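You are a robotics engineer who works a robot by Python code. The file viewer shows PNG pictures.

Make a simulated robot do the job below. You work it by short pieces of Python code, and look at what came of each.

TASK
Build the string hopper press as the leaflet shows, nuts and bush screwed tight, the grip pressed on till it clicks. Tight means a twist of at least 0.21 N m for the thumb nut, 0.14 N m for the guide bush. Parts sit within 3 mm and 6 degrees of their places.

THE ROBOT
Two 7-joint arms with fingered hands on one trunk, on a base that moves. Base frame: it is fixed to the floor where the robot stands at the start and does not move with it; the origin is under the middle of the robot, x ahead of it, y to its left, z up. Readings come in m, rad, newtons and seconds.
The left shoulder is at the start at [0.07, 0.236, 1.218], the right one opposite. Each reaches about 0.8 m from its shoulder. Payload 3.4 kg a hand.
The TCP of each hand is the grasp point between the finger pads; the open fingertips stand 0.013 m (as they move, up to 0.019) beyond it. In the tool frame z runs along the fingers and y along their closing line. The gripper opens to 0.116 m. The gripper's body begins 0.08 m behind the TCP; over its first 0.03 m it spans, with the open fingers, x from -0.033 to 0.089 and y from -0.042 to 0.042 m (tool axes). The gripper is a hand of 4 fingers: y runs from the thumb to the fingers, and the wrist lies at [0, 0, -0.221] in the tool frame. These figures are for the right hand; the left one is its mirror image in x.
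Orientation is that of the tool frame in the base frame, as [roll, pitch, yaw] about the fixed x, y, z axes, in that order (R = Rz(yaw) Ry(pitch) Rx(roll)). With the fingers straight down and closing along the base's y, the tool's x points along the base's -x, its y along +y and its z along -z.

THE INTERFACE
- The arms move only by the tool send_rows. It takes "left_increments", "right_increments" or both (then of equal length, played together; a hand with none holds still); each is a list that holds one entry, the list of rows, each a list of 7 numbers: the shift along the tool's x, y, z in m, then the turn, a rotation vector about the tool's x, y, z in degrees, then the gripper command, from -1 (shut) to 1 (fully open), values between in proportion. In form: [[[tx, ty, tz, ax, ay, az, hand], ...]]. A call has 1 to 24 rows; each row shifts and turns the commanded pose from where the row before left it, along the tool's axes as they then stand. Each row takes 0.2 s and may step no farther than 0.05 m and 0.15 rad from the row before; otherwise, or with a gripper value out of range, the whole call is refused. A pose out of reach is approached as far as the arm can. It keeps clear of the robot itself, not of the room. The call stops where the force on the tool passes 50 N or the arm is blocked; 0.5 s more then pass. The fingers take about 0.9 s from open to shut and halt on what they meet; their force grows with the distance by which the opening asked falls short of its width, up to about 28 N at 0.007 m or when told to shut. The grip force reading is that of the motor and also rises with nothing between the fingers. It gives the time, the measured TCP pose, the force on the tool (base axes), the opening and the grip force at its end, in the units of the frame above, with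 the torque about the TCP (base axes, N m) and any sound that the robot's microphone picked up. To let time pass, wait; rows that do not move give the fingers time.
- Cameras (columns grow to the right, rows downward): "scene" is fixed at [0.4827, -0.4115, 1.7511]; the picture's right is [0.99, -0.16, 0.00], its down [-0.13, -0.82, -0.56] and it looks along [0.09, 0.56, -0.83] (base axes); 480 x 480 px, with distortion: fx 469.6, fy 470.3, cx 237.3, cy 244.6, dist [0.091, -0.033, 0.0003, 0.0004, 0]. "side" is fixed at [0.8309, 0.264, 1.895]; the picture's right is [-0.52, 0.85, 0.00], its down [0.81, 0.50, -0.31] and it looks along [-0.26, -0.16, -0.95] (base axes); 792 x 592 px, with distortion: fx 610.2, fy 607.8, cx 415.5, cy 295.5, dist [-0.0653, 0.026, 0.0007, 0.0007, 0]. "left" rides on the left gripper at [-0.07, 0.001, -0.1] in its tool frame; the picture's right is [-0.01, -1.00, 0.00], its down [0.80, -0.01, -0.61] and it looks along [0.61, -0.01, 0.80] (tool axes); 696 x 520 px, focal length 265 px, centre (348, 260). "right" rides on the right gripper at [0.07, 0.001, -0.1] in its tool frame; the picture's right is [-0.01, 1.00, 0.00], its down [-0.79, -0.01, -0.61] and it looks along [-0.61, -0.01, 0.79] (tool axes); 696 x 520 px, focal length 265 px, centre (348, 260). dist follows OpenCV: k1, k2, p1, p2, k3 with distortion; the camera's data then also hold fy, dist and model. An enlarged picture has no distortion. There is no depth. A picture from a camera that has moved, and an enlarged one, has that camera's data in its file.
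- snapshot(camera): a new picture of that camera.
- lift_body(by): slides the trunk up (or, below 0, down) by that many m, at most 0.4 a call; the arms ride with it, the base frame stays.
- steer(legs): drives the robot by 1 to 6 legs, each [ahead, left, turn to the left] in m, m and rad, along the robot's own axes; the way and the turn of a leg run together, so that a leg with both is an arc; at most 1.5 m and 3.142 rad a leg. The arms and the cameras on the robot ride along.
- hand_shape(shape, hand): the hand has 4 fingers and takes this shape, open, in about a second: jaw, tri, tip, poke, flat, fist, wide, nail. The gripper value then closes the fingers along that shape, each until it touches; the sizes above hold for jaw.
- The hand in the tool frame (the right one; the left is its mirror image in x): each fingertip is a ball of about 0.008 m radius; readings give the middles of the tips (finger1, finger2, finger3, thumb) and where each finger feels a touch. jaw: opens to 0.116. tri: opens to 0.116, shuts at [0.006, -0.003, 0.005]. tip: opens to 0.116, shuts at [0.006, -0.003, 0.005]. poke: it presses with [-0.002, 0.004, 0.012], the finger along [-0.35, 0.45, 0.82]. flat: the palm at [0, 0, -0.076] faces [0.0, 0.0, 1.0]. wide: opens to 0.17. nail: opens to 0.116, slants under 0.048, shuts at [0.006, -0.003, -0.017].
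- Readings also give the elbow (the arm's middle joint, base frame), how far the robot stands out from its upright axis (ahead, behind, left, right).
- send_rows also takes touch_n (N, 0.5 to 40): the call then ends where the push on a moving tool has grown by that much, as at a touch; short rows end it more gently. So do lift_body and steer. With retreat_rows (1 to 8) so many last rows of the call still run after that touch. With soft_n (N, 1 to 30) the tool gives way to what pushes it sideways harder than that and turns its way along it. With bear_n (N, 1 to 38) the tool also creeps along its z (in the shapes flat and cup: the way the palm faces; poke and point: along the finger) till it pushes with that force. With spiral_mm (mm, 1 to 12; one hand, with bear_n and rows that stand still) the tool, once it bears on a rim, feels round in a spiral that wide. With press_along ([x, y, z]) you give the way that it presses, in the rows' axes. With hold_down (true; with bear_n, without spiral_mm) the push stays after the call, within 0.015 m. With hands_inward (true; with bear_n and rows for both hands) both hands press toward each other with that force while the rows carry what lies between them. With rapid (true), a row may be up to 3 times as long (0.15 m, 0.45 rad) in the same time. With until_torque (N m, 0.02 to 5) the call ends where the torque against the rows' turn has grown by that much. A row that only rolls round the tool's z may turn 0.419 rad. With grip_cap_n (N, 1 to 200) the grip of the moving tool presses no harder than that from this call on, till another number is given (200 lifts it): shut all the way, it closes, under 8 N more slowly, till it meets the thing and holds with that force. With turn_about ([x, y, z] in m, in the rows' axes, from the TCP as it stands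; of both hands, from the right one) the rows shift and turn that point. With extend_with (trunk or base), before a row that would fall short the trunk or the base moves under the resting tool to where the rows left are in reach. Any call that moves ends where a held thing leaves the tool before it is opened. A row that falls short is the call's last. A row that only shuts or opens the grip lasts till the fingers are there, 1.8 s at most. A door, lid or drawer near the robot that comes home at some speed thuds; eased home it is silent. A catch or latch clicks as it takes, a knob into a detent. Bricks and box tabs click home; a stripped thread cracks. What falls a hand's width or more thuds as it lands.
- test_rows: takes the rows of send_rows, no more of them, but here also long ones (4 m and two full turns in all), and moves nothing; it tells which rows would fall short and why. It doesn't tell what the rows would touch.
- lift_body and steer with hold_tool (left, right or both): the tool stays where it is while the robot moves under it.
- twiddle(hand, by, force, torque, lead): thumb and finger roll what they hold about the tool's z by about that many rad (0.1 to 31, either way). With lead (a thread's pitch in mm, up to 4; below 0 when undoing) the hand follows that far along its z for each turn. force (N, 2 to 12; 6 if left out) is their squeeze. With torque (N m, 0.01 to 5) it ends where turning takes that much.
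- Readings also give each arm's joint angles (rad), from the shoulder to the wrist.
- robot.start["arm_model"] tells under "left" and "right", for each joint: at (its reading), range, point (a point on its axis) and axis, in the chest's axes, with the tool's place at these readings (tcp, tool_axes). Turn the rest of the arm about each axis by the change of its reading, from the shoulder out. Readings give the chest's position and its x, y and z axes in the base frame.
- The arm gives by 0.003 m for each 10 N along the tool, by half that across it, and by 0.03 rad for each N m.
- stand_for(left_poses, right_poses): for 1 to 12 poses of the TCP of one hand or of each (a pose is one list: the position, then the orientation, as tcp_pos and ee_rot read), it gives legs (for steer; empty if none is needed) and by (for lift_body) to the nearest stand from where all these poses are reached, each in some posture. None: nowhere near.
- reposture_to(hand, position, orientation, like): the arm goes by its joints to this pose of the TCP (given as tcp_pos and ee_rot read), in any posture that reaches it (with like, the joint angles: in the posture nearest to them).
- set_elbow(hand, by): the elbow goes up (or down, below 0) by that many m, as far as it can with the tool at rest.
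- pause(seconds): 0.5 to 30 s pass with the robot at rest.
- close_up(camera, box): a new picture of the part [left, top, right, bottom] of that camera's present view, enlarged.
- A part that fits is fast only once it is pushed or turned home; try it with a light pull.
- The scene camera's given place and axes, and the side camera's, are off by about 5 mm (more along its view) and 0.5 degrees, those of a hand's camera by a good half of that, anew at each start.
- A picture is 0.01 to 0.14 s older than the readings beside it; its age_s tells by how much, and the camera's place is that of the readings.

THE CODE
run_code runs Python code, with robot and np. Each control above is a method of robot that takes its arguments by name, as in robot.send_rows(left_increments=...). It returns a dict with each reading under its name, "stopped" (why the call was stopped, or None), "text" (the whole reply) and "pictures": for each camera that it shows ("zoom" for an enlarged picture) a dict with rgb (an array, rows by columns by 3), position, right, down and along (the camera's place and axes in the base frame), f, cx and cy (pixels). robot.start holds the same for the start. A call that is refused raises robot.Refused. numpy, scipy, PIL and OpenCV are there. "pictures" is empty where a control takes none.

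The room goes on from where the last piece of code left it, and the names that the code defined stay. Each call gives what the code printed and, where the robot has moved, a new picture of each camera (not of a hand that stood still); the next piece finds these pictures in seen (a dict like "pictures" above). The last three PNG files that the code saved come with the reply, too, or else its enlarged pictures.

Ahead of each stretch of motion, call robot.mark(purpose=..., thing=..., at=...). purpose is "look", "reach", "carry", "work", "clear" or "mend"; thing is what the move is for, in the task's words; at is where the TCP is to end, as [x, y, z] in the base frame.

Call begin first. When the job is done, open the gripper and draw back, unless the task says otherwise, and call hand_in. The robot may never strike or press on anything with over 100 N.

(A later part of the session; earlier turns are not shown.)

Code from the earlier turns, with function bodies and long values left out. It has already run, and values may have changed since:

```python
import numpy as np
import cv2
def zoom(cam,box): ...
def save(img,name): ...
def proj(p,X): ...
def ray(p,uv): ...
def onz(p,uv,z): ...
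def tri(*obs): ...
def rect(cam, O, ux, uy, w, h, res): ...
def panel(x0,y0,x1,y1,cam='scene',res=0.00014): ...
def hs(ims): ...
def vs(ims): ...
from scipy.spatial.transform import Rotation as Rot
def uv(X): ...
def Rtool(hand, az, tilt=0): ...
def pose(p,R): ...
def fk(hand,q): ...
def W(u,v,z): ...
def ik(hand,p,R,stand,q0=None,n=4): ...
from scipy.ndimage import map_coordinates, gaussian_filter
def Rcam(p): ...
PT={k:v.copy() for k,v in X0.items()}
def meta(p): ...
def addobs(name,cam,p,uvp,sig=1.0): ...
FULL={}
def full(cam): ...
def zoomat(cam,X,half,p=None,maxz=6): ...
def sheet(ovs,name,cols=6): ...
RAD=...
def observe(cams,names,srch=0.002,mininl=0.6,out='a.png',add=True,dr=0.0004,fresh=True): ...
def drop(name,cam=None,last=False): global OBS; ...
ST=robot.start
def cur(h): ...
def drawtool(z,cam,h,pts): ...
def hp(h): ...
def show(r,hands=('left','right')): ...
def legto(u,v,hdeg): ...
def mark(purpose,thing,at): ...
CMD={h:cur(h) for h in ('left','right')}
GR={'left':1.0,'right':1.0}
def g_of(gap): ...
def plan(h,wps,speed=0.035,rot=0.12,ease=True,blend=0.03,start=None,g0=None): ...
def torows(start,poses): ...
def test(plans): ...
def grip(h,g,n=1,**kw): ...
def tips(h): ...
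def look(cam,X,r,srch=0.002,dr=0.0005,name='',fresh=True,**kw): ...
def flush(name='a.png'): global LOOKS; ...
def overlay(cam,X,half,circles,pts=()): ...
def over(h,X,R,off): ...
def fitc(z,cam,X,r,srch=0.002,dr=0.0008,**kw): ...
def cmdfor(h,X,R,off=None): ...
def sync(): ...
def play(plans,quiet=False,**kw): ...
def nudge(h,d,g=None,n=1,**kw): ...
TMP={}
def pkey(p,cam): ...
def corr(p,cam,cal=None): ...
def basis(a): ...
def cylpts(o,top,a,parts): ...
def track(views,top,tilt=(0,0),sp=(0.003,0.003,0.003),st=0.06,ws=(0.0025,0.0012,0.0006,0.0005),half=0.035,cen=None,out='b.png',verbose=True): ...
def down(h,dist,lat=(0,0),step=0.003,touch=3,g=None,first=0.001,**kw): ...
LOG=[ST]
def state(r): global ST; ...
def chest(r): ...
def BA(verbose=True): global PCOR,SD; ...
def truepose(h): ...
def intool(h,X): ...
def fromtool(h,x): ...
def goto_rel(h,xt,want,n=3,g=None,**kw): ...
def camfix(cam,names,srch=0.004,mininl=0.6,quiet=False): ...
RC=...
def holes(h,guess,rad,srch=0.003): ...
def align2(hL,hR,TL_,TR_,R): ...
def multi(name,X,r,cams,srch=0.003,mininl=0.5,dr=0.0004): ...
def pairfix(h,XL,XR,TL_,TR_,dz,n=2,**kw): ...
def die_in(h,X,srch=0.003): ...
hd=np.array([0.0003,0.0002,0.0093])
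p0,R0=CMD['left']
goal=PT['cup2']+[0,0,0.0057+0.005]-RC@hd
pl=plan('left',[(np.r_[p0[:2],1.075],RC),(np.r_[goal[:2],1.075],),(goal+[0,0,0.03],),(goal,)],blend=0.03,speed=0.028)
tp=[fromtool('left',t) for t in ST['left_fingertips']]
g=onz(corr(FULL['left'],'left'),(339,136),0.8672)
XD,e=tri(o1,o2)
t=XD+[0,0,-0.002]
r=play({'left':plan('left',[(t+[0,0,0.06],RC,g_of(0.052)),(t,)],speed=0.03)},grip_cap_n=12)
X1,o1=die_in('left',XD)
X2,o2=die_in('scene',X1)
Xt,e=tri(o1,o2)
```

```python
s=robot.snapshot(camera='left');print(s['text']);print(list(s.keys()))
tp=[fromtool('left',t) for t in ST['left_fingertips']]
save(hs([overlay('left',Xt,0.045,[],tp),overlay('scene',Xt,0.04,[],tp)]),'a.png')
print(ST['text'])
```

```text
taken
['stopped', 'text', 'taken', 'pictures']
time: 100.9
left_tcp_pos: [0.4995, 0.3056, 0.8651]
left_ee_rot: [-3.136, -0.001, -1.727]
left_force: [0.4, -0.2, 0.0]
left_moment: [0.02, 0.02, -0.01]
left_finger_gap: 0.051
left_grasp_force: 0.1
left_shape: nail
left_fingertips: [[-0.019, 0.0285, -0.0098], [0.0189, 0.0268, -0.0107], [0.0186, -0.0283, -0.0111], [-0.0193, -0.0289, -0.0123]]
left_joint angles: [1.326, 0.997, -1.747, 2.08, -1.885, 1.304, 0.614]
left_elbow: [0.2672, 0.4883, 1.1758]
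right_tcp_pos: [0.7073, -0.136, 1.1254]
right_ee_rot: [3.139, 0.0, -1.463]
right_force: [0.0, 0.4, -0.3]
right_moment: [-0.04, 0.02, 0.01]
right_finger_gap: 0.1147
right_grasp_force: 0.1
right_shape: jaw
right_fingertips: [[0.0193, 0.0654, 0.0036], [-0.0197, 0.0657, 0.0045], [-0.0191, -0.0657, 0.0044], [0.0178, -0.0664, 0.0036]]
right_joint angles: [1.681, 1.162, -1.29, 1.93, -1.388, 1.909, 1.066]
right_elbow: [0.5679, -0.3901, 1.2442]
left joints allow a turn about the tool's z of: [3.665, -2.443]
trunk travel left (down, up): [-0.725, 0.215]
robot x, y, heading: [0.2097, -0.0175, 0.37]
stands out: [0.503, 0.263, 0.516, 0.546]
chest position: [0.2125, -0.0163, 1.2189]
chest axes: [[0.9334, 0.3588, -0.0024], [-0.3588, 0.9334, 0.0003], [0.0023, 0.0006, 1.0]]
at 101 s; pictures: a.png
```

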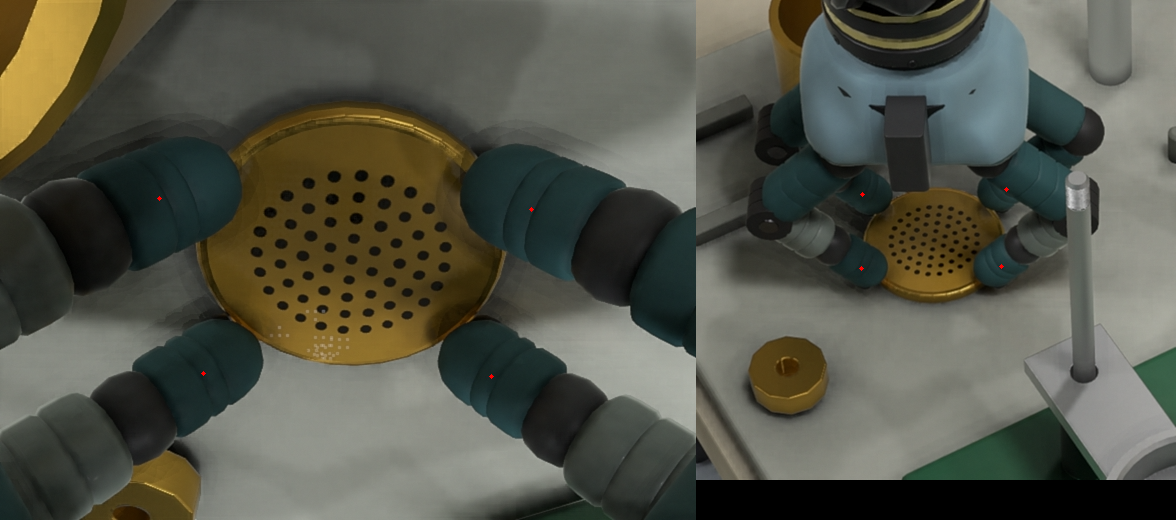

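```python
p,R=CMD['left'];p=p+R@[-0.0018,-0.0007,0]+[0,0,0.002]
r=play({'left':[(p,R,g_of(0.057))]*3});print(r['left_fingertips'])
LOOKS=[];X1,o1=die_in('left',Xt);X2,o2=die_in('scene',X1);Xt,e=tri(o1,o2);print(uv(Xt),intool('left',Xt))
tp=[fromtool('left',t) for t in ST['left_fingertips']]
save(hs([overlay('left',Xt,0.045,[],tp),overlay('scene',Xt,0.04,[],tp)]),'a.png')
```

```text
t=101.6 stopped=None
 left uvz=[0.5768 0.1056 0.8663] lean=[ 0.19 -0.31] F=[0.1 0.4 0.1] M=[0. 0. 0.] gap=0.0567 gf=0.0 q=[ 1.33  1.   -1.74  2.08 -1.88  1.31  0.61]
 left_mean force: [-0.15, 0.09, -0.24]
 right_mean force: [-0.3, -0.61, -0.13]
 left joints allow a turn about the tool's z of: [3.665, -2.443]
 err left [-1.1  0.8 -0.8] [-0.1   0.06 -0.  ]
[[-0.0197, 0.0358, -0.0082], [0.0187, 0.0364, -0.0074], [0.0189, -0.0358, -0.0088], [-0.019, -0.0361, -0.0073]]
die left [0.578  0.1038 0.8671] [0.578  0.1037 0.8671] 0.0273 0.81 1.0 [ 0.001  -0.002  -0.0008]
die scene [0.5775 0.1046 0.8671] [0.5776 0.1051 0.8671] 0.0278 0.67 1.0 
[0.5778 0.1044 0.8679] [ 0.0005 -0.0015 -0.0016]
at 102 s; pictures: scene, left, side, a.png
```

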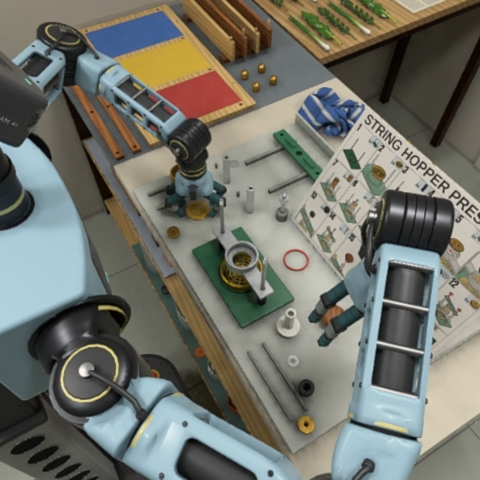

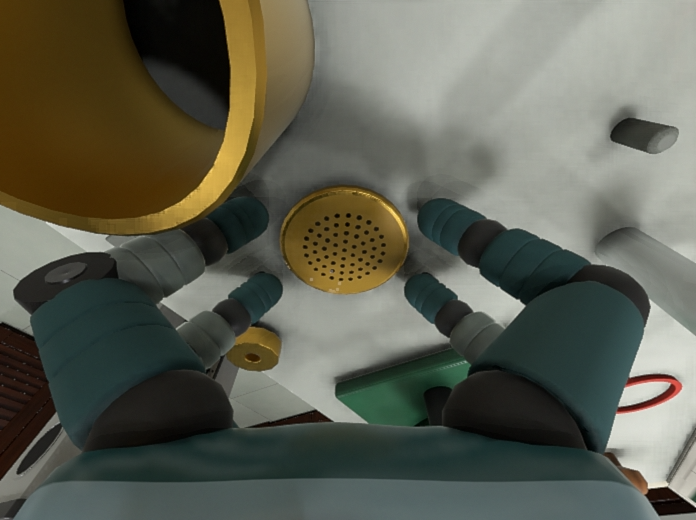

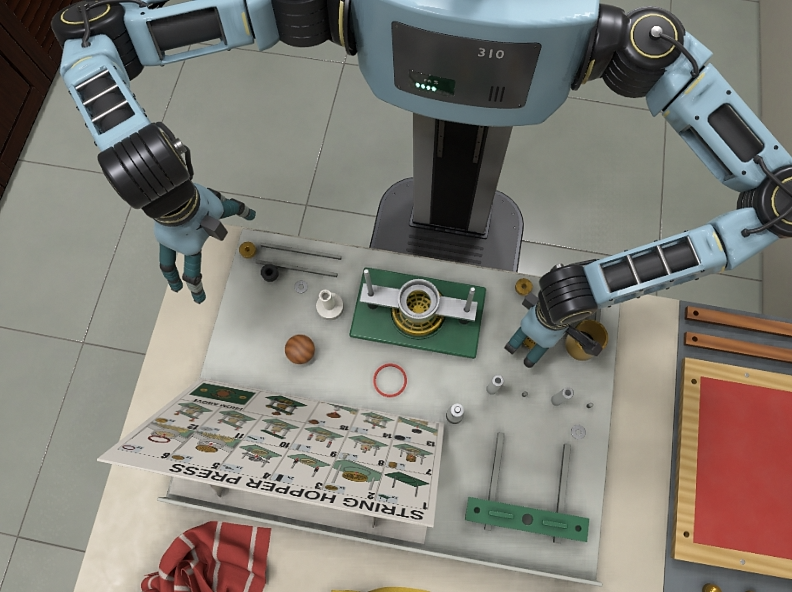

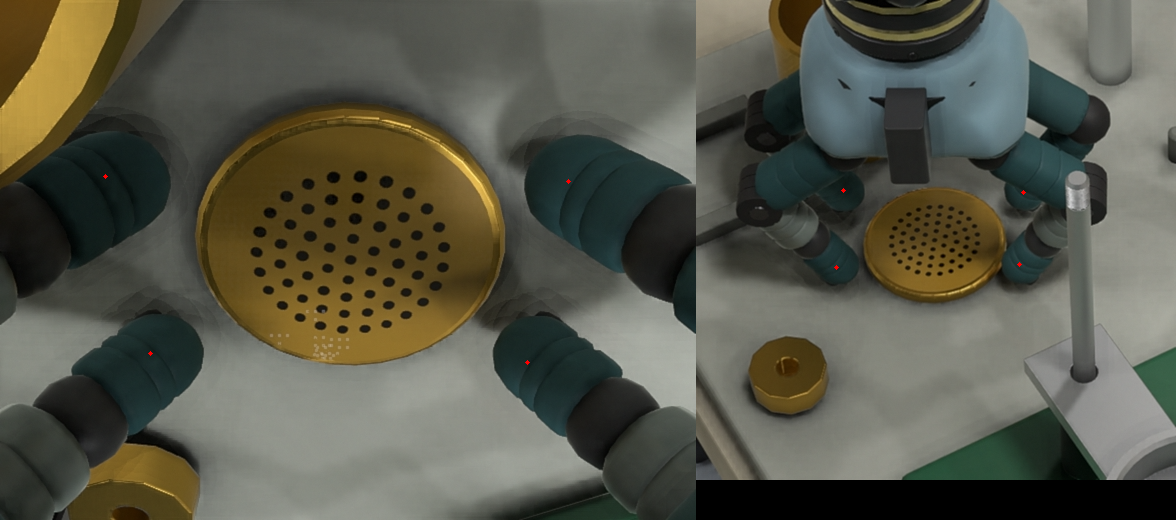

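```python
MOUNT={}
for h in('left','right'):
    s0=robot.start;R0=Rot.from_euler('xyz',s0[h+'_ee_rot']).as_matrix();pc=s0['pictures'][h]
    MOUNT[h]=(R0.T@(np.array(pc['position'])-s0[h+'_tcp_pos']),R0.T@Rcam(pc));print(MOUNT[h][0])
def posefrom(h,p):
    R=Rcam(p)@MOUNT[h][1].T;return np.array(p['position'])-R@MOUNT[h][0],R
def truepose(h):
    p=FULL[h];t=TMP.get(pkey(p,h),np.zeros(6));Rc=Rcam(p);pt,Rt=posefrom(h,p)
    dR=Rot.from_rotvec(Rc@t[3:]).as_matrix();c=np.array(p['position'])
    return c+Rc@t[:3]+dR@(pt-c),dR@Rt
def sync():
    for h in('left','right'): CMD[h]=posefrom(h,full(h))
sync();print(uv(CMD['left'][0]),uv(cur('left')[0]))
X1,o1=die_in('left',Xt);xt=intool('left',Xt);print(xt)
p,R=CMD['left'];p=p+R@[xt[0]*0.7,xt[1]*0.7,0]
play({'left':[(p-[0,0,0.003],R,g_of(0.0535)),(p-[0,0,0.006],R,g_of(0.050))]},quiet=True)
r=grip('left',g_of(0.050),n=4,bear_n=4);print(r['left_fingertips'])
X1,o1=die_in('left',Xt)
```

```text
[-0.0698  0.0001 -0.1011]
[ 0.0701  0.0005 -0.1008]
[0.5774 0.1045 0.8659] [0.5768 0.1056 0.8663]
die left [0.5782 0.1043 0.8679] [0.5782 0.1042 0.8679] 0.027 0.85 1.0 [-0.0001 -0.0009 -0.002 ]
[-0.0001 -0.0004 -0.002 ]
t=103.5 stopped=None
 left uvz=[0.5787 0.1044 0.8591] lean=[ 0.14 -0.28] F=[-2.2  1.3  3. ] M=[ 0.02  0.08 -0.04] gap=0.0496 gf=0.1 q=[ 1.32  0.99 -1.75  2.06 -1.89  1.3   0.6 ]
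 left_mean force: [-0.73, 0.03, 1.78]
 left_touch: [[-0.0192, 0.0298, -0.0033], [0.018, 0.0298, -0.0036], [0.0172, -0.029, -0.0033], -]
 right_mean force: [-0.25, 0.02, -0.12]
 left joints allow a turn about the tool's z of: [3.665, -2.443]
 err left [ 0.2 -2.  -2.4] [-0.18  0.01 -0.08]
[[-0.0184, 0.0294, -0.0124], [0.0192, 0.0302, -0.012], [0.0184, -0.0301, -0.0115], [-0.0191, -0.0297, -0.0115]]
die left [0.579  0.105  0.8679] [0.579  0.1048 0.8679] 0.0272 0.82 1.0 [ 0.0005 -0.0012 -0.0084]
at 104 s; pictures: scene, left, side, 659_zoom.png, 667_zoom.png, 668_zoom.png
```

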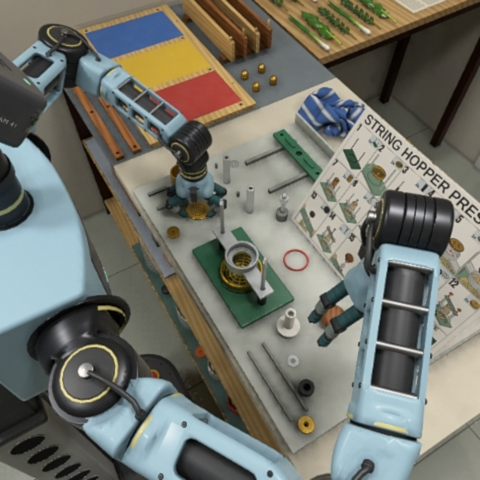

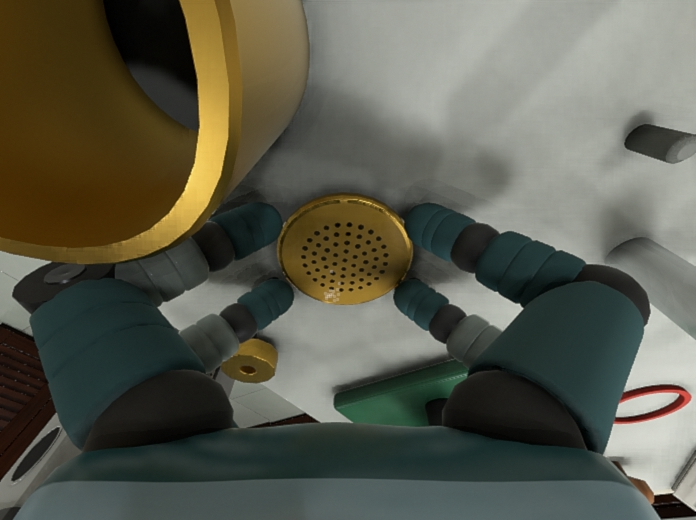

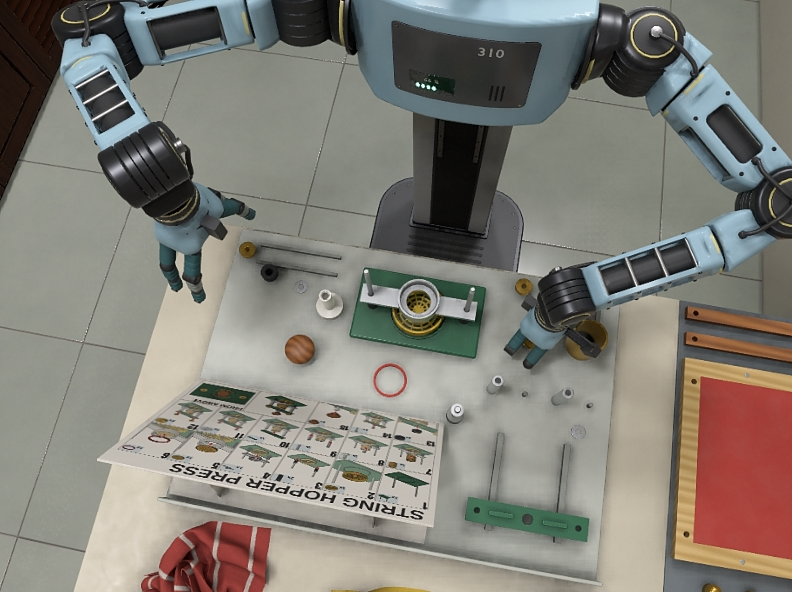

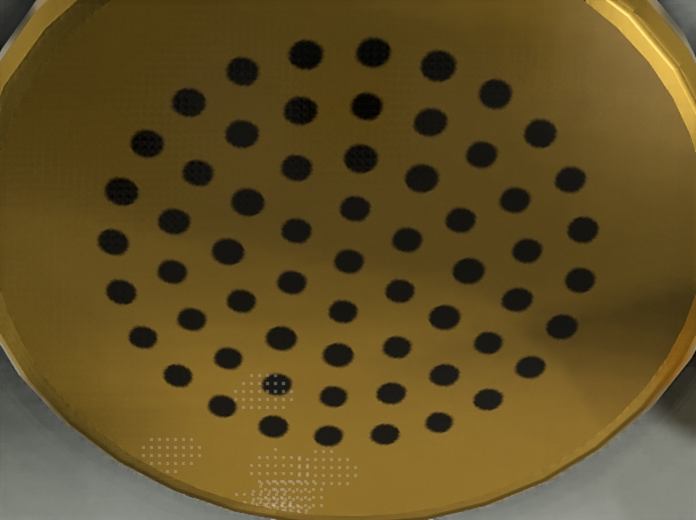

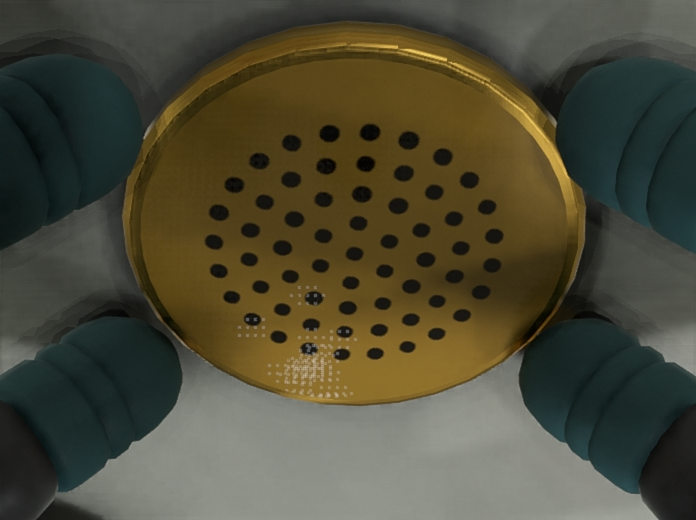

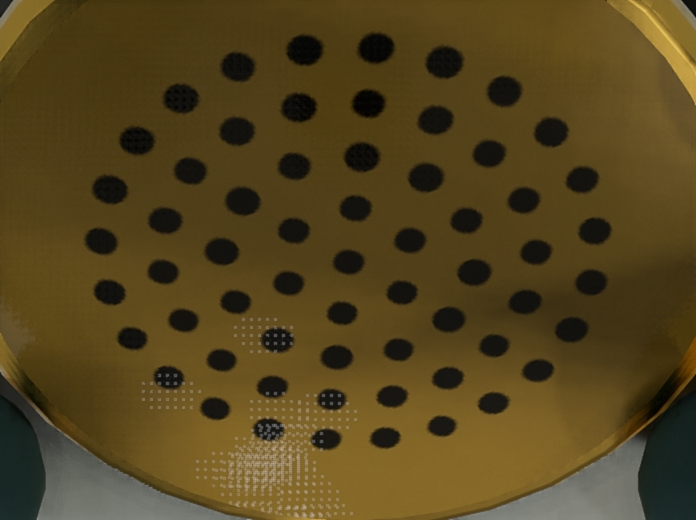

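```python
for h in MOUNT: MOUNT[h]=(np.array([0.07 if h=='right' else -0.07,0.0008,-0.1003]),MOUNT[h][1])
sync()
def rep(r,h='left'):
    print('  tips',np.round(np.array(r[h+'_fingertips'])*1000,1).tolist())
p,R=CMD['left']
r=play({'left':[(p-[0,0,0.0015],R,g_of(0.0465)),(p-[0,0,0.003],R,g_of(0.043)),(p-[0,0,0.003],R,g_of(0.043))]});rep(r)
r=grip('left',g_of(0.043),n=3,bear_n=4);rep(r)
save(hs([overlay('left',Xt,0.04,[]),overlay('scene',Xt,0.04,[])]),'a.png')
```

```text
t=104.7 stopped=None
 left uvz=[0.579  0.1061 0.8561] lean=[ 0.19 -0.31] F=[-1.3  0.6  3.3] M=[-0.03  0.02  0.02] gap=0.0426 gf=2.9 q=[ 1.31  0.99 -1.75  2.06 -1.89  1.29  0.6 ]
 left_touch: [[-0.0161, 0.0218, -0.0102], [0.0161, 0.0229, -0.0102], [0.0158, -0.0215, -0.0104], [-0.0161, -0.021, -0.0094]]
 left joints allow a turn about the tool's z of: [3.665, -2.443]
 err left [ 0.3  0.8 -1.2] [-0.2   0.   -0.11]
  tips [[-19.0, 24.6, -15.1], [18.7, 26.1, -15.5], [19.4, -25.1, -15.3], [-18.7, -24.9, -14.5]]
t=105.9 stopped=None
 left uvz=[0.5788 0.1062 0.8566] lean=[ 0.19 -0.31] F=[-0.7 -0.2  3. ] M=[ 0.02  0.02 -0.01] gap=0.0443 gf=4.6 q=[ 1.31  0.99 -1.75  2.06 -1.89  1.29  0.61]
 left_mean force: [-0.77, 0.22, 4.36]
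 left_touch: [[-0.0151, 0.0201, -0.0104], [0.0155, 0.0218, -0.0101], [0.0162, -0.0224, -0.0099], [-0.0164, -0.022, -0.009]]
 right_mean force: [-0.08, -0.1, 0.21]
 left joints allow a turn about the tool's z of: [3.665, -2.443]
 err left [ 0.3  2.1 -1. ] [-0.03  0.09 -0.17]
  tips [[-19.0, 24.6, -15.1], [18.7, 26.1, -15.5], [18.9, -25.5, -15.1], [-18.9, -25.5, -13.7]]
at 106 s; pictures: scene, left, side, a.png
```

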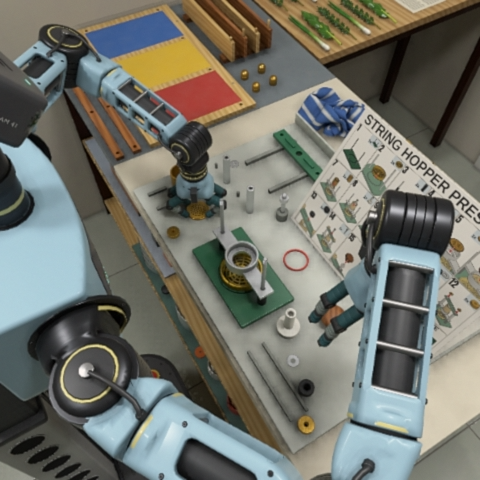

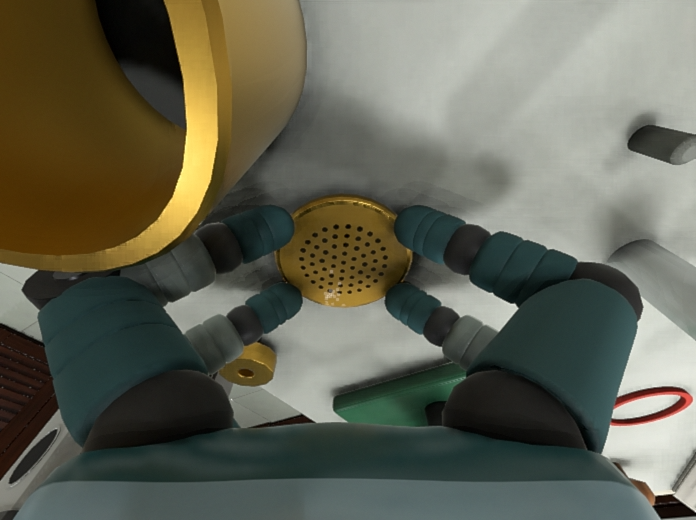

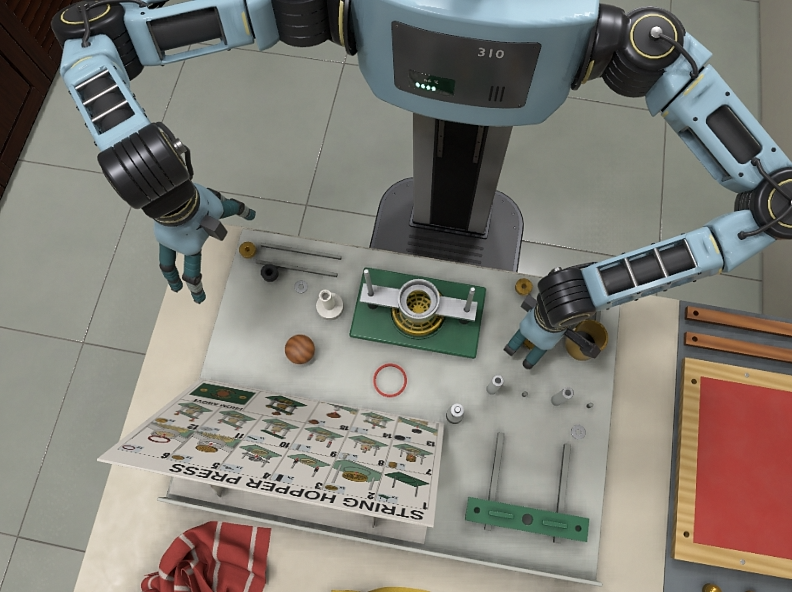

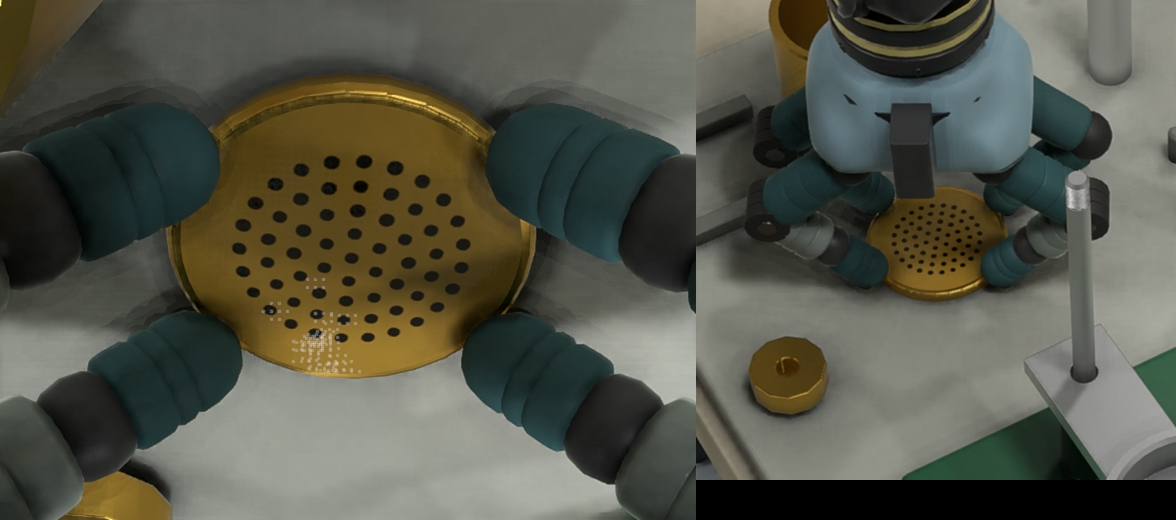

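```python
r=grip('left',g_of(0.043),n=2,bear_n=9);rep(r)
r=grip('left',-1,n=3,bear_n=9,grip_cap_n=12);rep(r)
X1,o1=die_in('left',Xt);X2,o2=die_in('scene',X1);Xt,e=tri(o1,o2);print(uv(Xt),intool('left',Xt))
save(hs([overlay('left',Xt,0.04,[]),overlay('scene',Xt,0.04,[])]),'a.png')
```

```text
t=106.7 stopped=None
 left uvz=[0.5786 0.1061 0.856 ] lean=[ 0.3  -0.24] F=[-0.2  0.8  8.2] M=[0.02 0.02 0.  ] gap=0.0437 gf=1.2 q=[ 1.31  0.99 -1.75  2.06 -1.9   1.29  0.61]
 left_mean force: [-0.45, 0.23, 6.16]
 left_touch: [[-0.0162, 0.0224, -0.0094], [0.017, 0.0233, -0.0092], [0.0158, -0.0238, -0.0091], [-0.0165, -0.0251, -0.0077]]
 right_mean force: [0.25, 0.22, -0.2]
 left joints allow a turn about the tool's z of: [3.665, -2.443]
 err left [ 0.2  2.  -2.1] [-0.01 -0.   -0.09]
  tips [[-19.0, 24.6, -15.1], [18.7, 26.1, -15.5], [18.9, -25.5, -15.1], [-19.4, -26.8, -14.9]]
t=107.6 stopped=None
 left uvz=[0.5777 0.104  0.8556] lean=[ 0.3  -0.24] F=[-0.5  1.1  7.9] M=[-0.02  0.03  0.01] gap=0.0417 gf=4.4 q=[ 1.31  0.99 -1.75  2.06 -1.9   1.29  0.61]
 left_mean force: [-1.07, -0.03, 7.52]
 left_touch: [[-0.0161, 0.0204, -0.0111], [0.0161, 0.0214, -0.0097], [0.0153, -0.0225, -0.0103], [-0.0168, -0.0236, -0.0093]]
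 right_mean force: [0.07, -0.31, -0.12]
 left joints allow a turn about the tool's z of: [3.665, -2.443]
 err left [-0.5 -0.1 -1.9] [ 0.02  0.11 -0.12]
  tips [[-19.1, 25.1, -16.2], [18.5, 25.4, -14.8], [18.9, -25.5, -15.1], [-19.4, -26.8, -14.9]]
die left [0.5798 0.1049 0.8679] [0.5798 0.1047 0.8679] 0.027 0.58 1.0 [-0.0006 -0.0001 -0.0111]
die scene [0.5786 0.104  0.8679] [0.5786 0.1047 0.8679] 0.0277 0.46 1.0 
[0.5791 0.1047 0.8675] [-0.0003  0.0004 -0.0107]
at 108 s; pictures: scene, side, a.png
```

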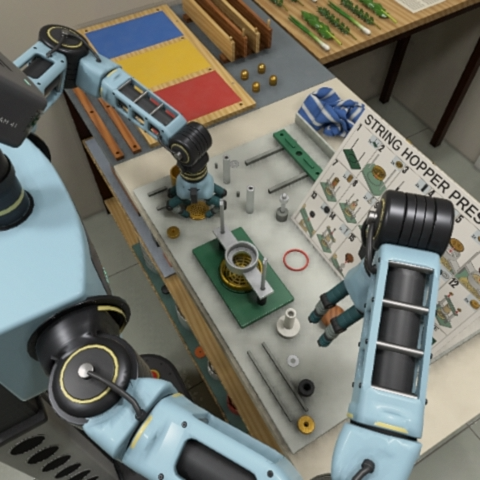

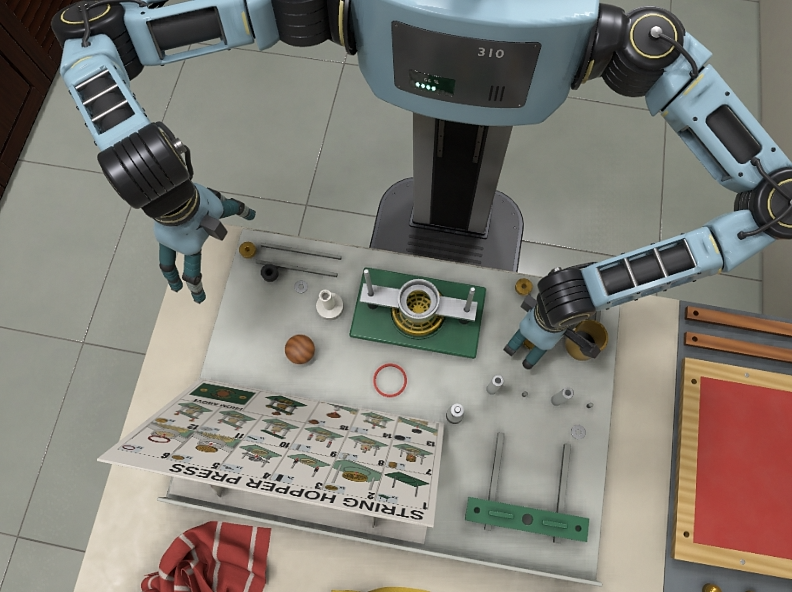

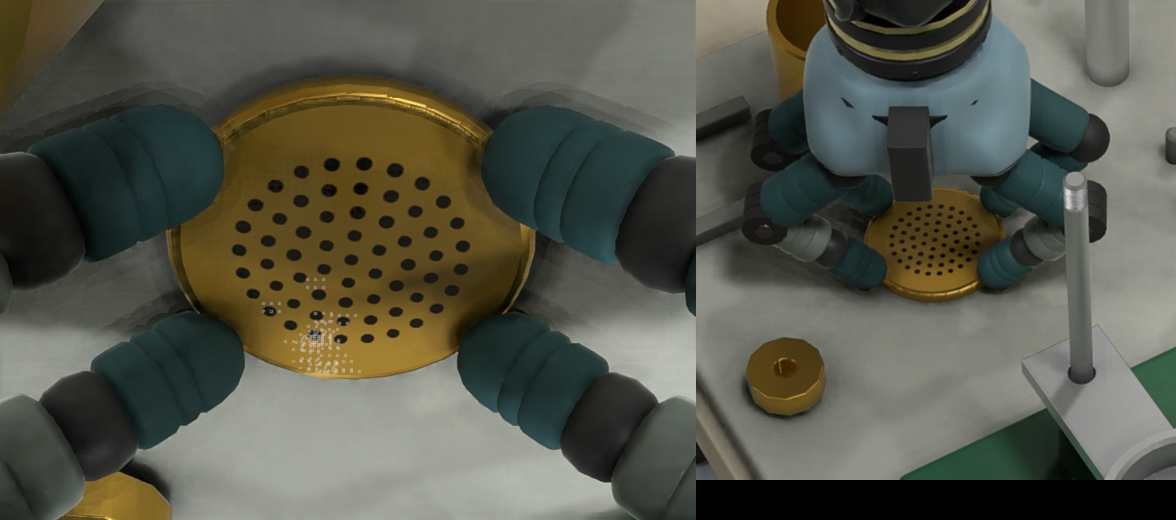

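```python
r=grip('left',-1,n=5,bear_n=9);rep(r)
```

```text
t=108.8 stopped=None
 left uvz=[0.5776 0.1039 0.8556] lean=[ 0.36 -0.14] F=[-0.8  0.7  9.4] M=[-0.05  0.01 -0.02] gap=0.0415 gf=4.7 q=[ 1.31  0.99 -1.75  2.06 -1.9   1.29  0.61]
 left_mean force: [-0.86, 0.06, 8.9]
 left_touch: [[-0.0163, 0.0214, -0.011], [0.0162, 0.0223, -0.0106], [0.0164, -0.0219, -0.0115], [-0.0172, -0.0228, -0.009]]
 right_mean force: [-0.17, 0.15, -0.08]
 left joints allow a turn about the tool's z of: [3.665, -2.443]
 err left [-1.7 -0.3 -1.2] [ 0.12 -0.06 -0.08]
  tips [[-19.1, 25.1, -16.2], [18.8, 24.7, -15.5], [18.9, -25.5, -15.1], [-19.4, -26.8, -14.9]]
at 109 s; pictures: scene, side
```

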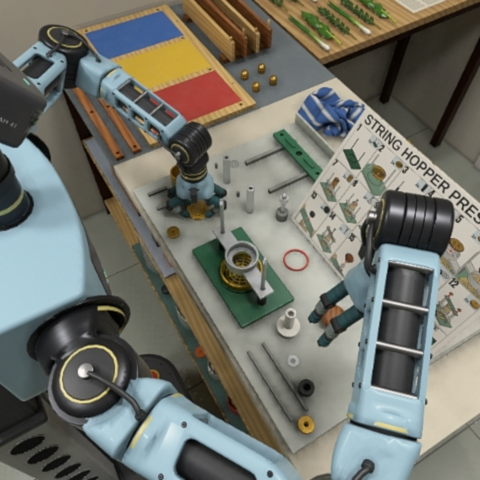

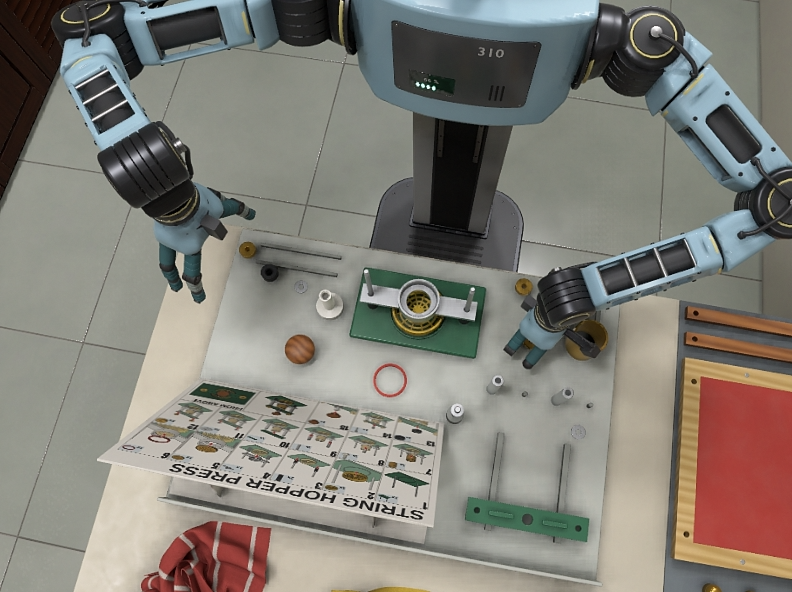

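```python
p,R=CMD['left']
r=play({'left':[(p+[0,0,d],R,-1) for d in (0.002,0.004,0.006,0.008,0.008,0.008,0.008)]});rep(r)
X1,o1=die_in('left',Xt+[0,0,0.003],0.004);X2,o2=die_in('scene',X1,0.004);X3,e=tri(o1,o2);print(uv(X3),intool('left',X3))
save(hs([overlay('left',X3,0.04,[]),overlay('scene',X3,0.04,[])]),'a.png')
```

```text
t=110.4 stopped=None
 left uvz=[0.5798 0.105  0.8622] lean=[ 0.36 -0.14] F=[-0.   0.2 -1. ] M=[ 0.03 -0.02  0.02] gap=0.043 gf=11.7 q=[ 1.32  1.   -1.74  2.07 -1.89  1.3   0.61]
 left_mean force: [0.06, -0.2, -0.92]
 left_touch: [[-0.0138, 0.0223, -0.0065], [0.0156, 0.0233, -0.0066], [0.0136, -0.0246, -0.0057], [-0.0141, -0.0243, -0.0057]]
 right_mean force: [-0.21, 0.15, 0.07]
 left joints allow a turn about the tool's z of: [3.665, -2.443]
 err left [ 0.3  0.9 -2.6] [ 0.11 -0.   -0.08]
  tips [[-18.8, 24.6, -14.7], [18.7, 24.8, -14.6], [18.9, -25.5, -15.1], [-18.9, -24.4, -15.3]]
die left [0.5783 0.1056 0.8705] [0.5787 0.1054 0.8705] 0.0271 0.57 1.0 [-0.0004 -0.0003 -0.009 ]
die scene [0.5775 0.103  0.8705] [0.5763 0.1018 0.8705] 0.0285 0.4 1.0 
[0.5774 0.1037 0.8678] [ 0.0017  0.     -0.0063]
at 110 s; pictures: scene, left, side, a.png
```

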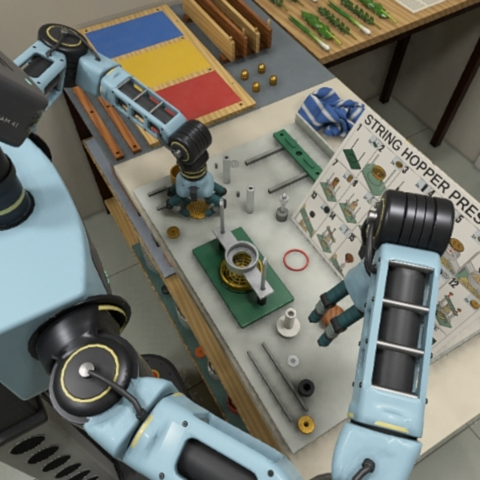

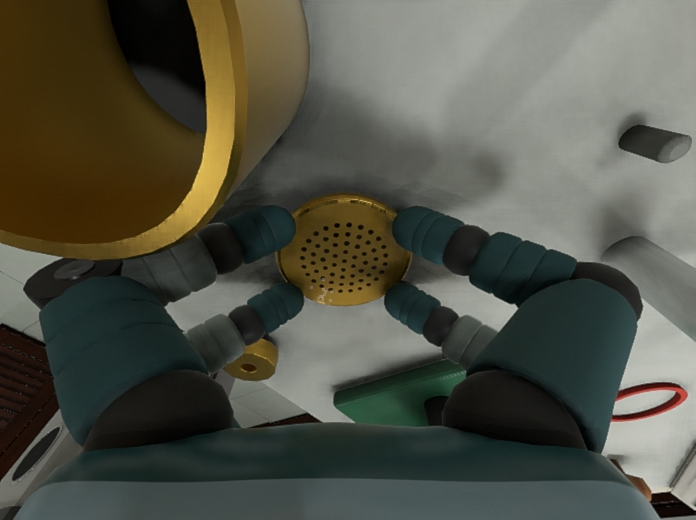

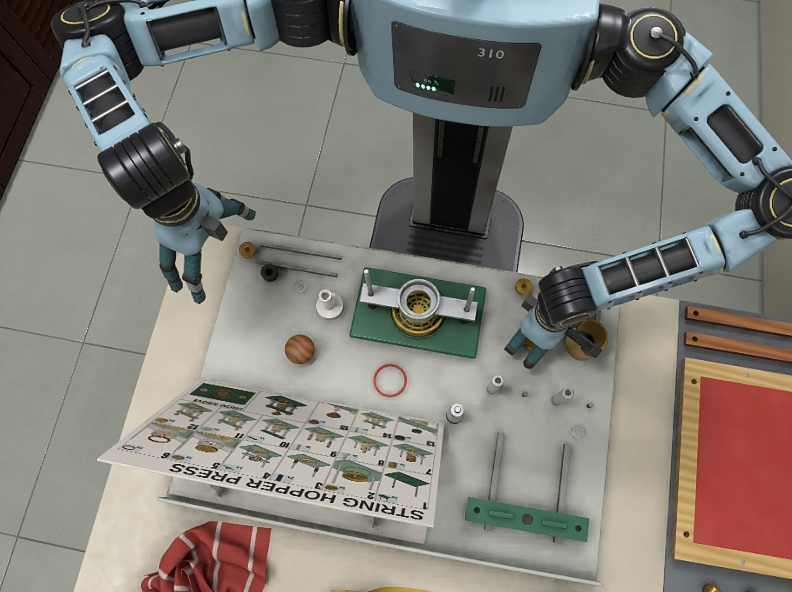

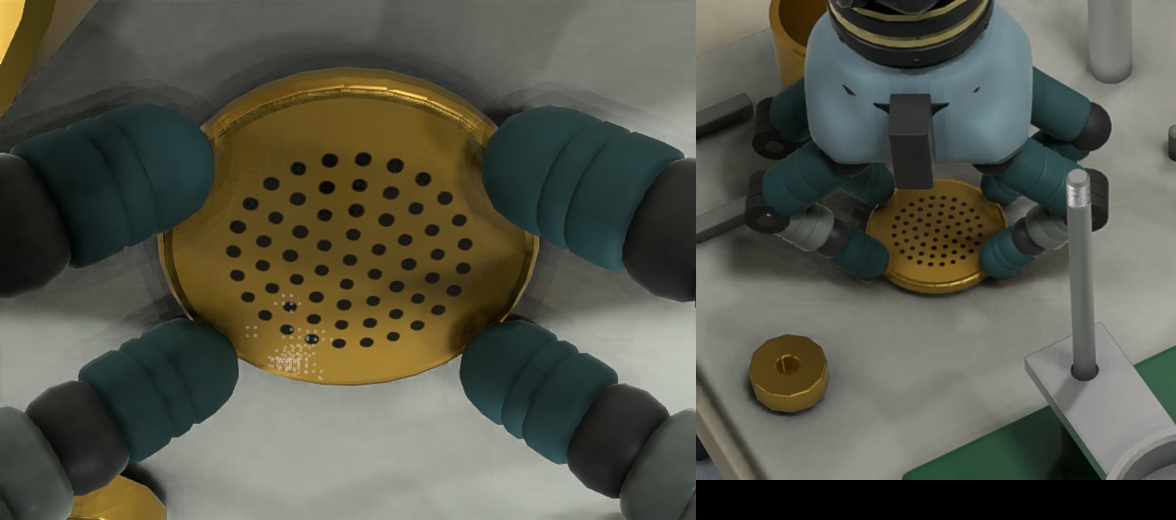

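```python
def diepix():
    full('left');z=zoom('left',[290,206,406,293]);g=z['rgb'].astype(float).mean(2)
    m=(gaussian_filter(g,2)<gaussian_filter(g,25)*0.6).astype(np.uint8);n,lab,st,cen=cv2.connectedComponentsWithStats(m)
    c=np.array([cen[i] for i in range(1,n) if 200<st[i,4]<1500 and abs(st[i,2]/st[i,3]-1.2)<0.4])
    return c
c0=diepix()
r=state(robot.pause(seconds=2));show(r,['left']);c1=diepix()
from scipy.spatial import cKDTree
d,i=cKDTree(c1).query(c0);print(len(c0),len(c1),np.median(c1[i]-c0,0),'px at 13.8 px/mm')
```

```text
t=112.4 stopped=None
 left uvz=[0.5798 0.1049 0.862 ] lean=[ 0.3  -0.24] F=[-0.5 -0.7  0. ] M=[0.03 0.01 0.01] gap=0.0429 gf=12.0 q=[ 1.32  1.   -1.74  2.07 -1.89  1.3   0.61]
 left_mean force: [0.12, -0.1, -0.74]
 left_touch: [[-0.0144, 0.0233, -0.0069], [0.0139, 0.0232, -0.0072], [0.0141, -0.0252, -0.0056], [-0.0142, -0.0235, -0.0062]]
 right_mean force: [-0.08, 0.16, -0.02]
65 66 [ 0.1706 -0.2528] px at 13.8 px/mm
at 112 s; pictures: scene, side, 719_zoom.png, 722_zoom.png
```

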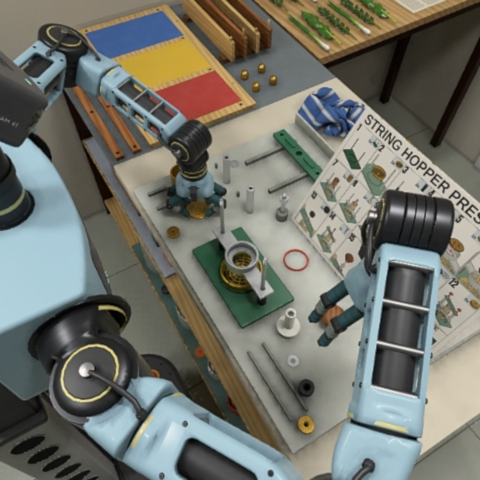

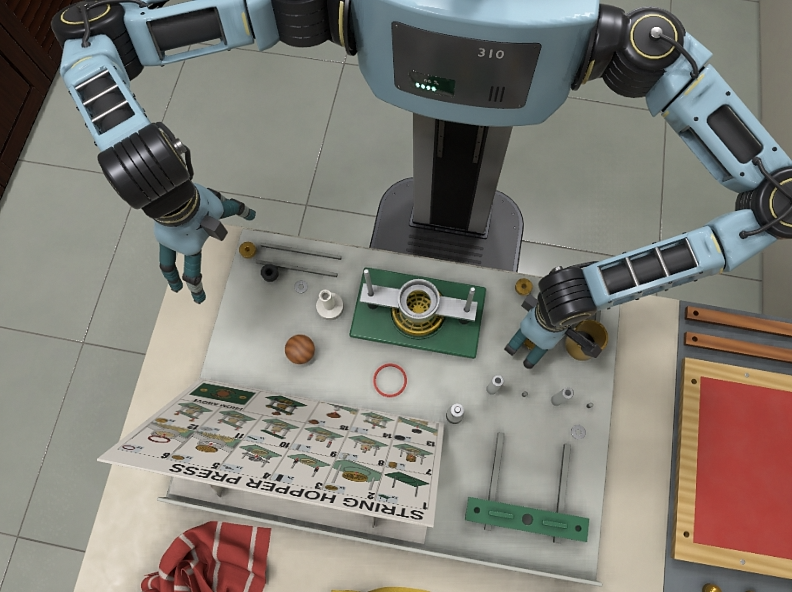

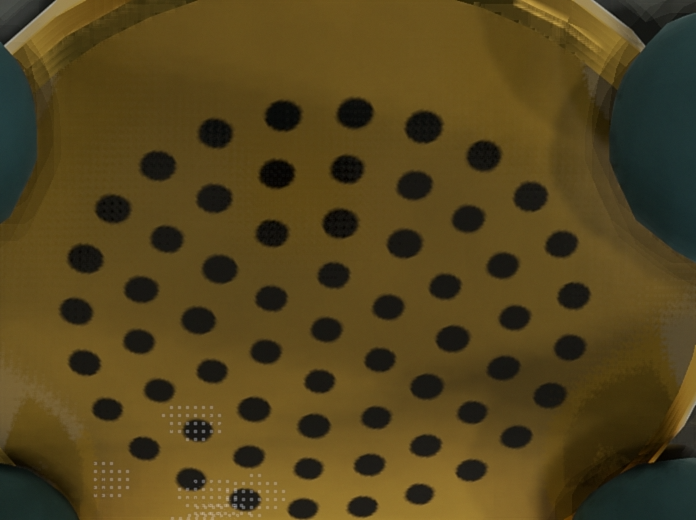

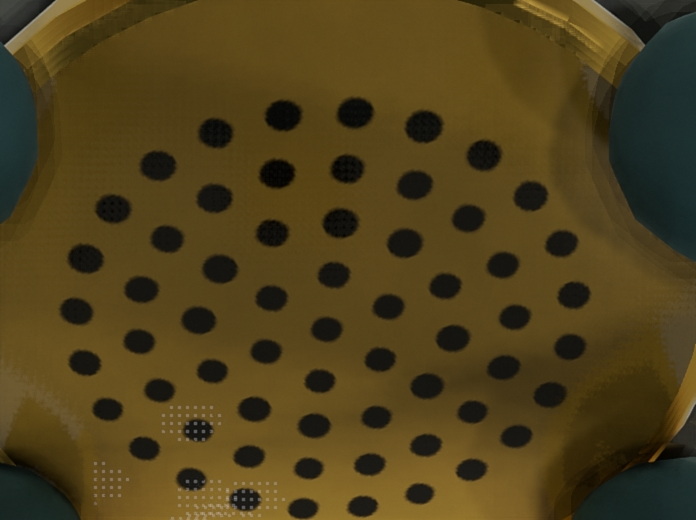

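```python
mark('carry','die',PT['cup2']-[0,0,0.002])
p,R=CMD['left']
r=play({'left':plan('left',[(p+[0,0,0.05],RC)],speed=0.007)});rep(r)
c2=diepix();d,i=cKDTree(c2).query(c1);print(len(c2),np.median(c2[i]-c1,0))
```

```text
t=114.6 stopped=None
 left uvz=[0.5787 0.1041 0.9118] lean=[-0.21 -0.07] F=[ 0.4  0.1 -0.1] M=[-0.02 -0.02 -0.05] gap=0.0429 gf=12.4 q=[ 1.4   1.03 -1.67  2.13 -1.78  1.41  0.61]
 left_touch: [[-0.0146, 0.0231, -0.0071], [0.0149, 0.0233, -0.0068], [0.0137, -0.0245, -0.0057], [-0.0135, -0.0244, -0.0058]]
 left joints allow a turn about the tool's z of: [3.491, -2.443]
 err left [ 0.4 -1.1  0.2] [-0.07  0.21 -0.1 ]
  tips [[-18.8, 24.6, -14.7], [18.7, 24.8, -14.6], [18.9, -25.5, -15.1], [-18.9, -24.4, -15.3]]
64 [0.5312 0.0378]
at 115 s; pictures: scene, left, side, 728_zoom.png
```

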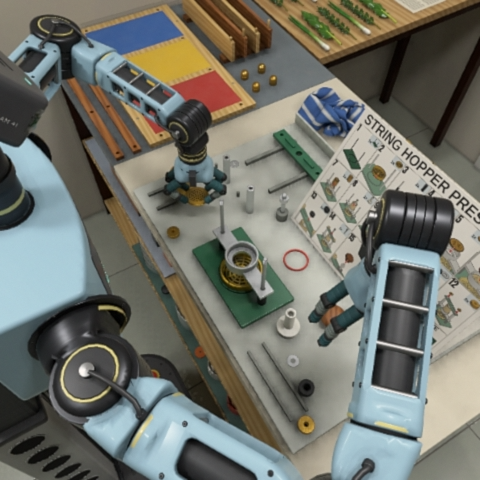

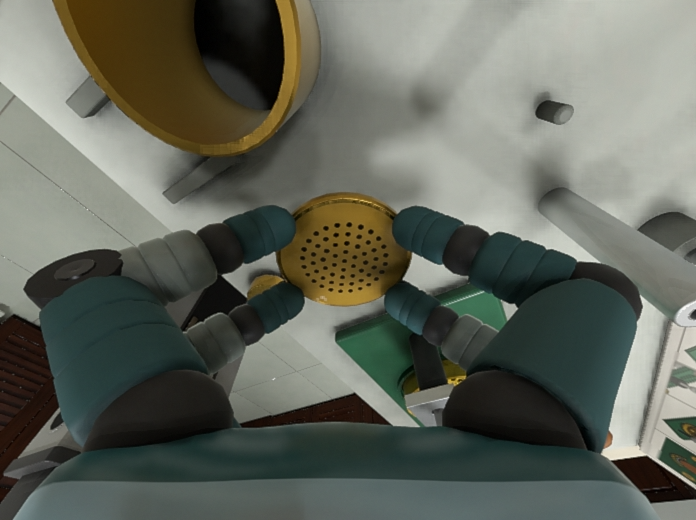

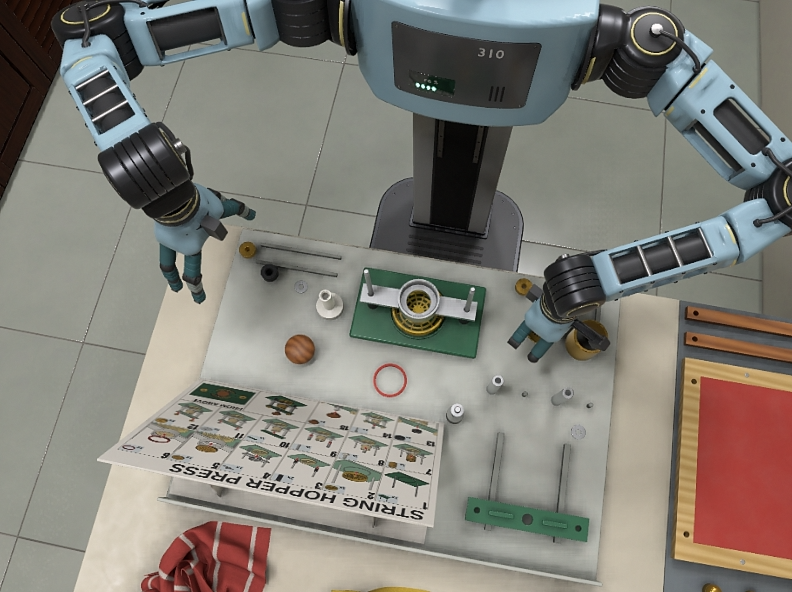

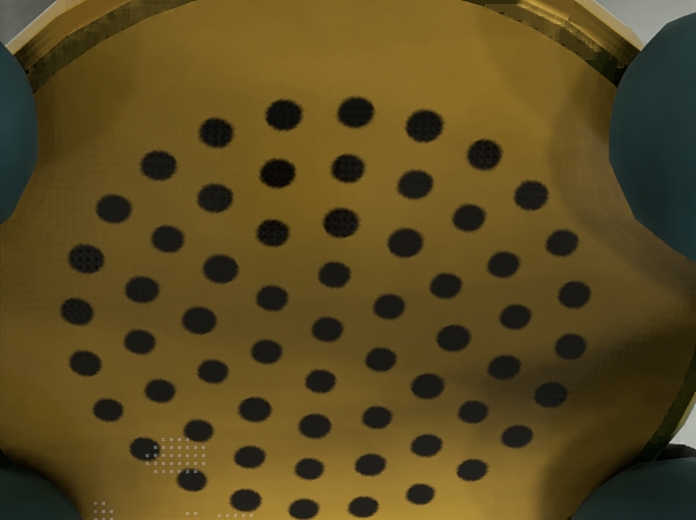

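```python
hd=np.array([-0.0003,-0.0002,-0.0095]);p0,R0=CMD['left']
goal=PT['cup2']+[0,0,0.0057+0.005]-RC@hd
pl=plan('left',[(np.r_[p0[:2],1.056]-W(0,0.035,0),RC),(np.r_[goal[:2],1.056],),(goal,)],blend=0.025,speed=0.009)
print(len(pl))
r=play({'left':pl});rep(r)
c3=diepix();d,i=cKDTree(c3).query(c1);print(len(c3),np.median(c3[i]-c1,0))
LOOKS=[];camfix('left',['ring']);camfix('right',['piston','washR','ring','bush']);LOOKS=[]
X1,o1=die_in('left',fromtool('left',hd));X2,o2=die_in('scene',X1,0.002);Xt,e=tri(o1,o2);print(uv(Xt),e,intool('left',Xt),'off',uv(Xt-PT['cup2']));flush()
save(hs([overlay(c,X1-[0,0,0.005],0.05,[(PT['cup2'],0.0308)]) for c in('left','scene','right')]),'b.png')
```

```text
50
t=126.1 stopped=None
 left uvz=[ 0.575  -0.1038  0.95  ] lean=[0.19 0.03] F=[ 0.2 -0.2  0. ] M=[-0.02 -0.02 -0.01] gap=0.044 gf=12.4 q=[ 1.52  0.3  -1.66  1.82 -1.65  1.48  1.01]
 left_touch: [[-0.0138, 0.0226, -0.0067], [0.0149, 0.0229, -0.0079], [0.014, -0.0248, -0.0059], [-0.0138, -0.024, -0.0044]]
 left joints allow a turn about the tool's z of: [4.014, -1.92]
 err left [-1.  -0.1  0.2] [ 0.03 -0.19  0.3 ]
  tips [[-18.9, 24.8, -14.6], [19.1, 25.4, -14.5], [19.2, -25.7, -15.2], [-18.8, -24.9, -14.3]]
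63 [ 3.3852 -3.5581]
camfix left ['ring'] shift uvz [0.6 0.  0.3] rot [0.1 0.3 0.1] res mm 0.02
camfix right ['piston', 'washR', 'ring', 'bush'] shift uvz [ 1.3 -0.2  0.8] rot [-1.1 -0.8 -0.2] res mm 0.08
die left [ 0.5759 -0.1033  0.961 ] [ 0.5767 -0.1034  0.961 ] 0.0273 0.38 1.0 [-0.0012 -0.0006 -0.0095]
die scene [ 0.5767 -0.1049  0.961 ] [ 0.5766 -0.1041  0.961 ] 0.0268 0.43 1.0 
[ 0.5766 -0.1038  0.9606] [0.0001, 0.0001] [-0.0008 -0.0007 -0.0091] off [ 0.0003 -0.0003  0.012 ]
at 126 s; pictures: scene, left, side, a.png, b.png
```

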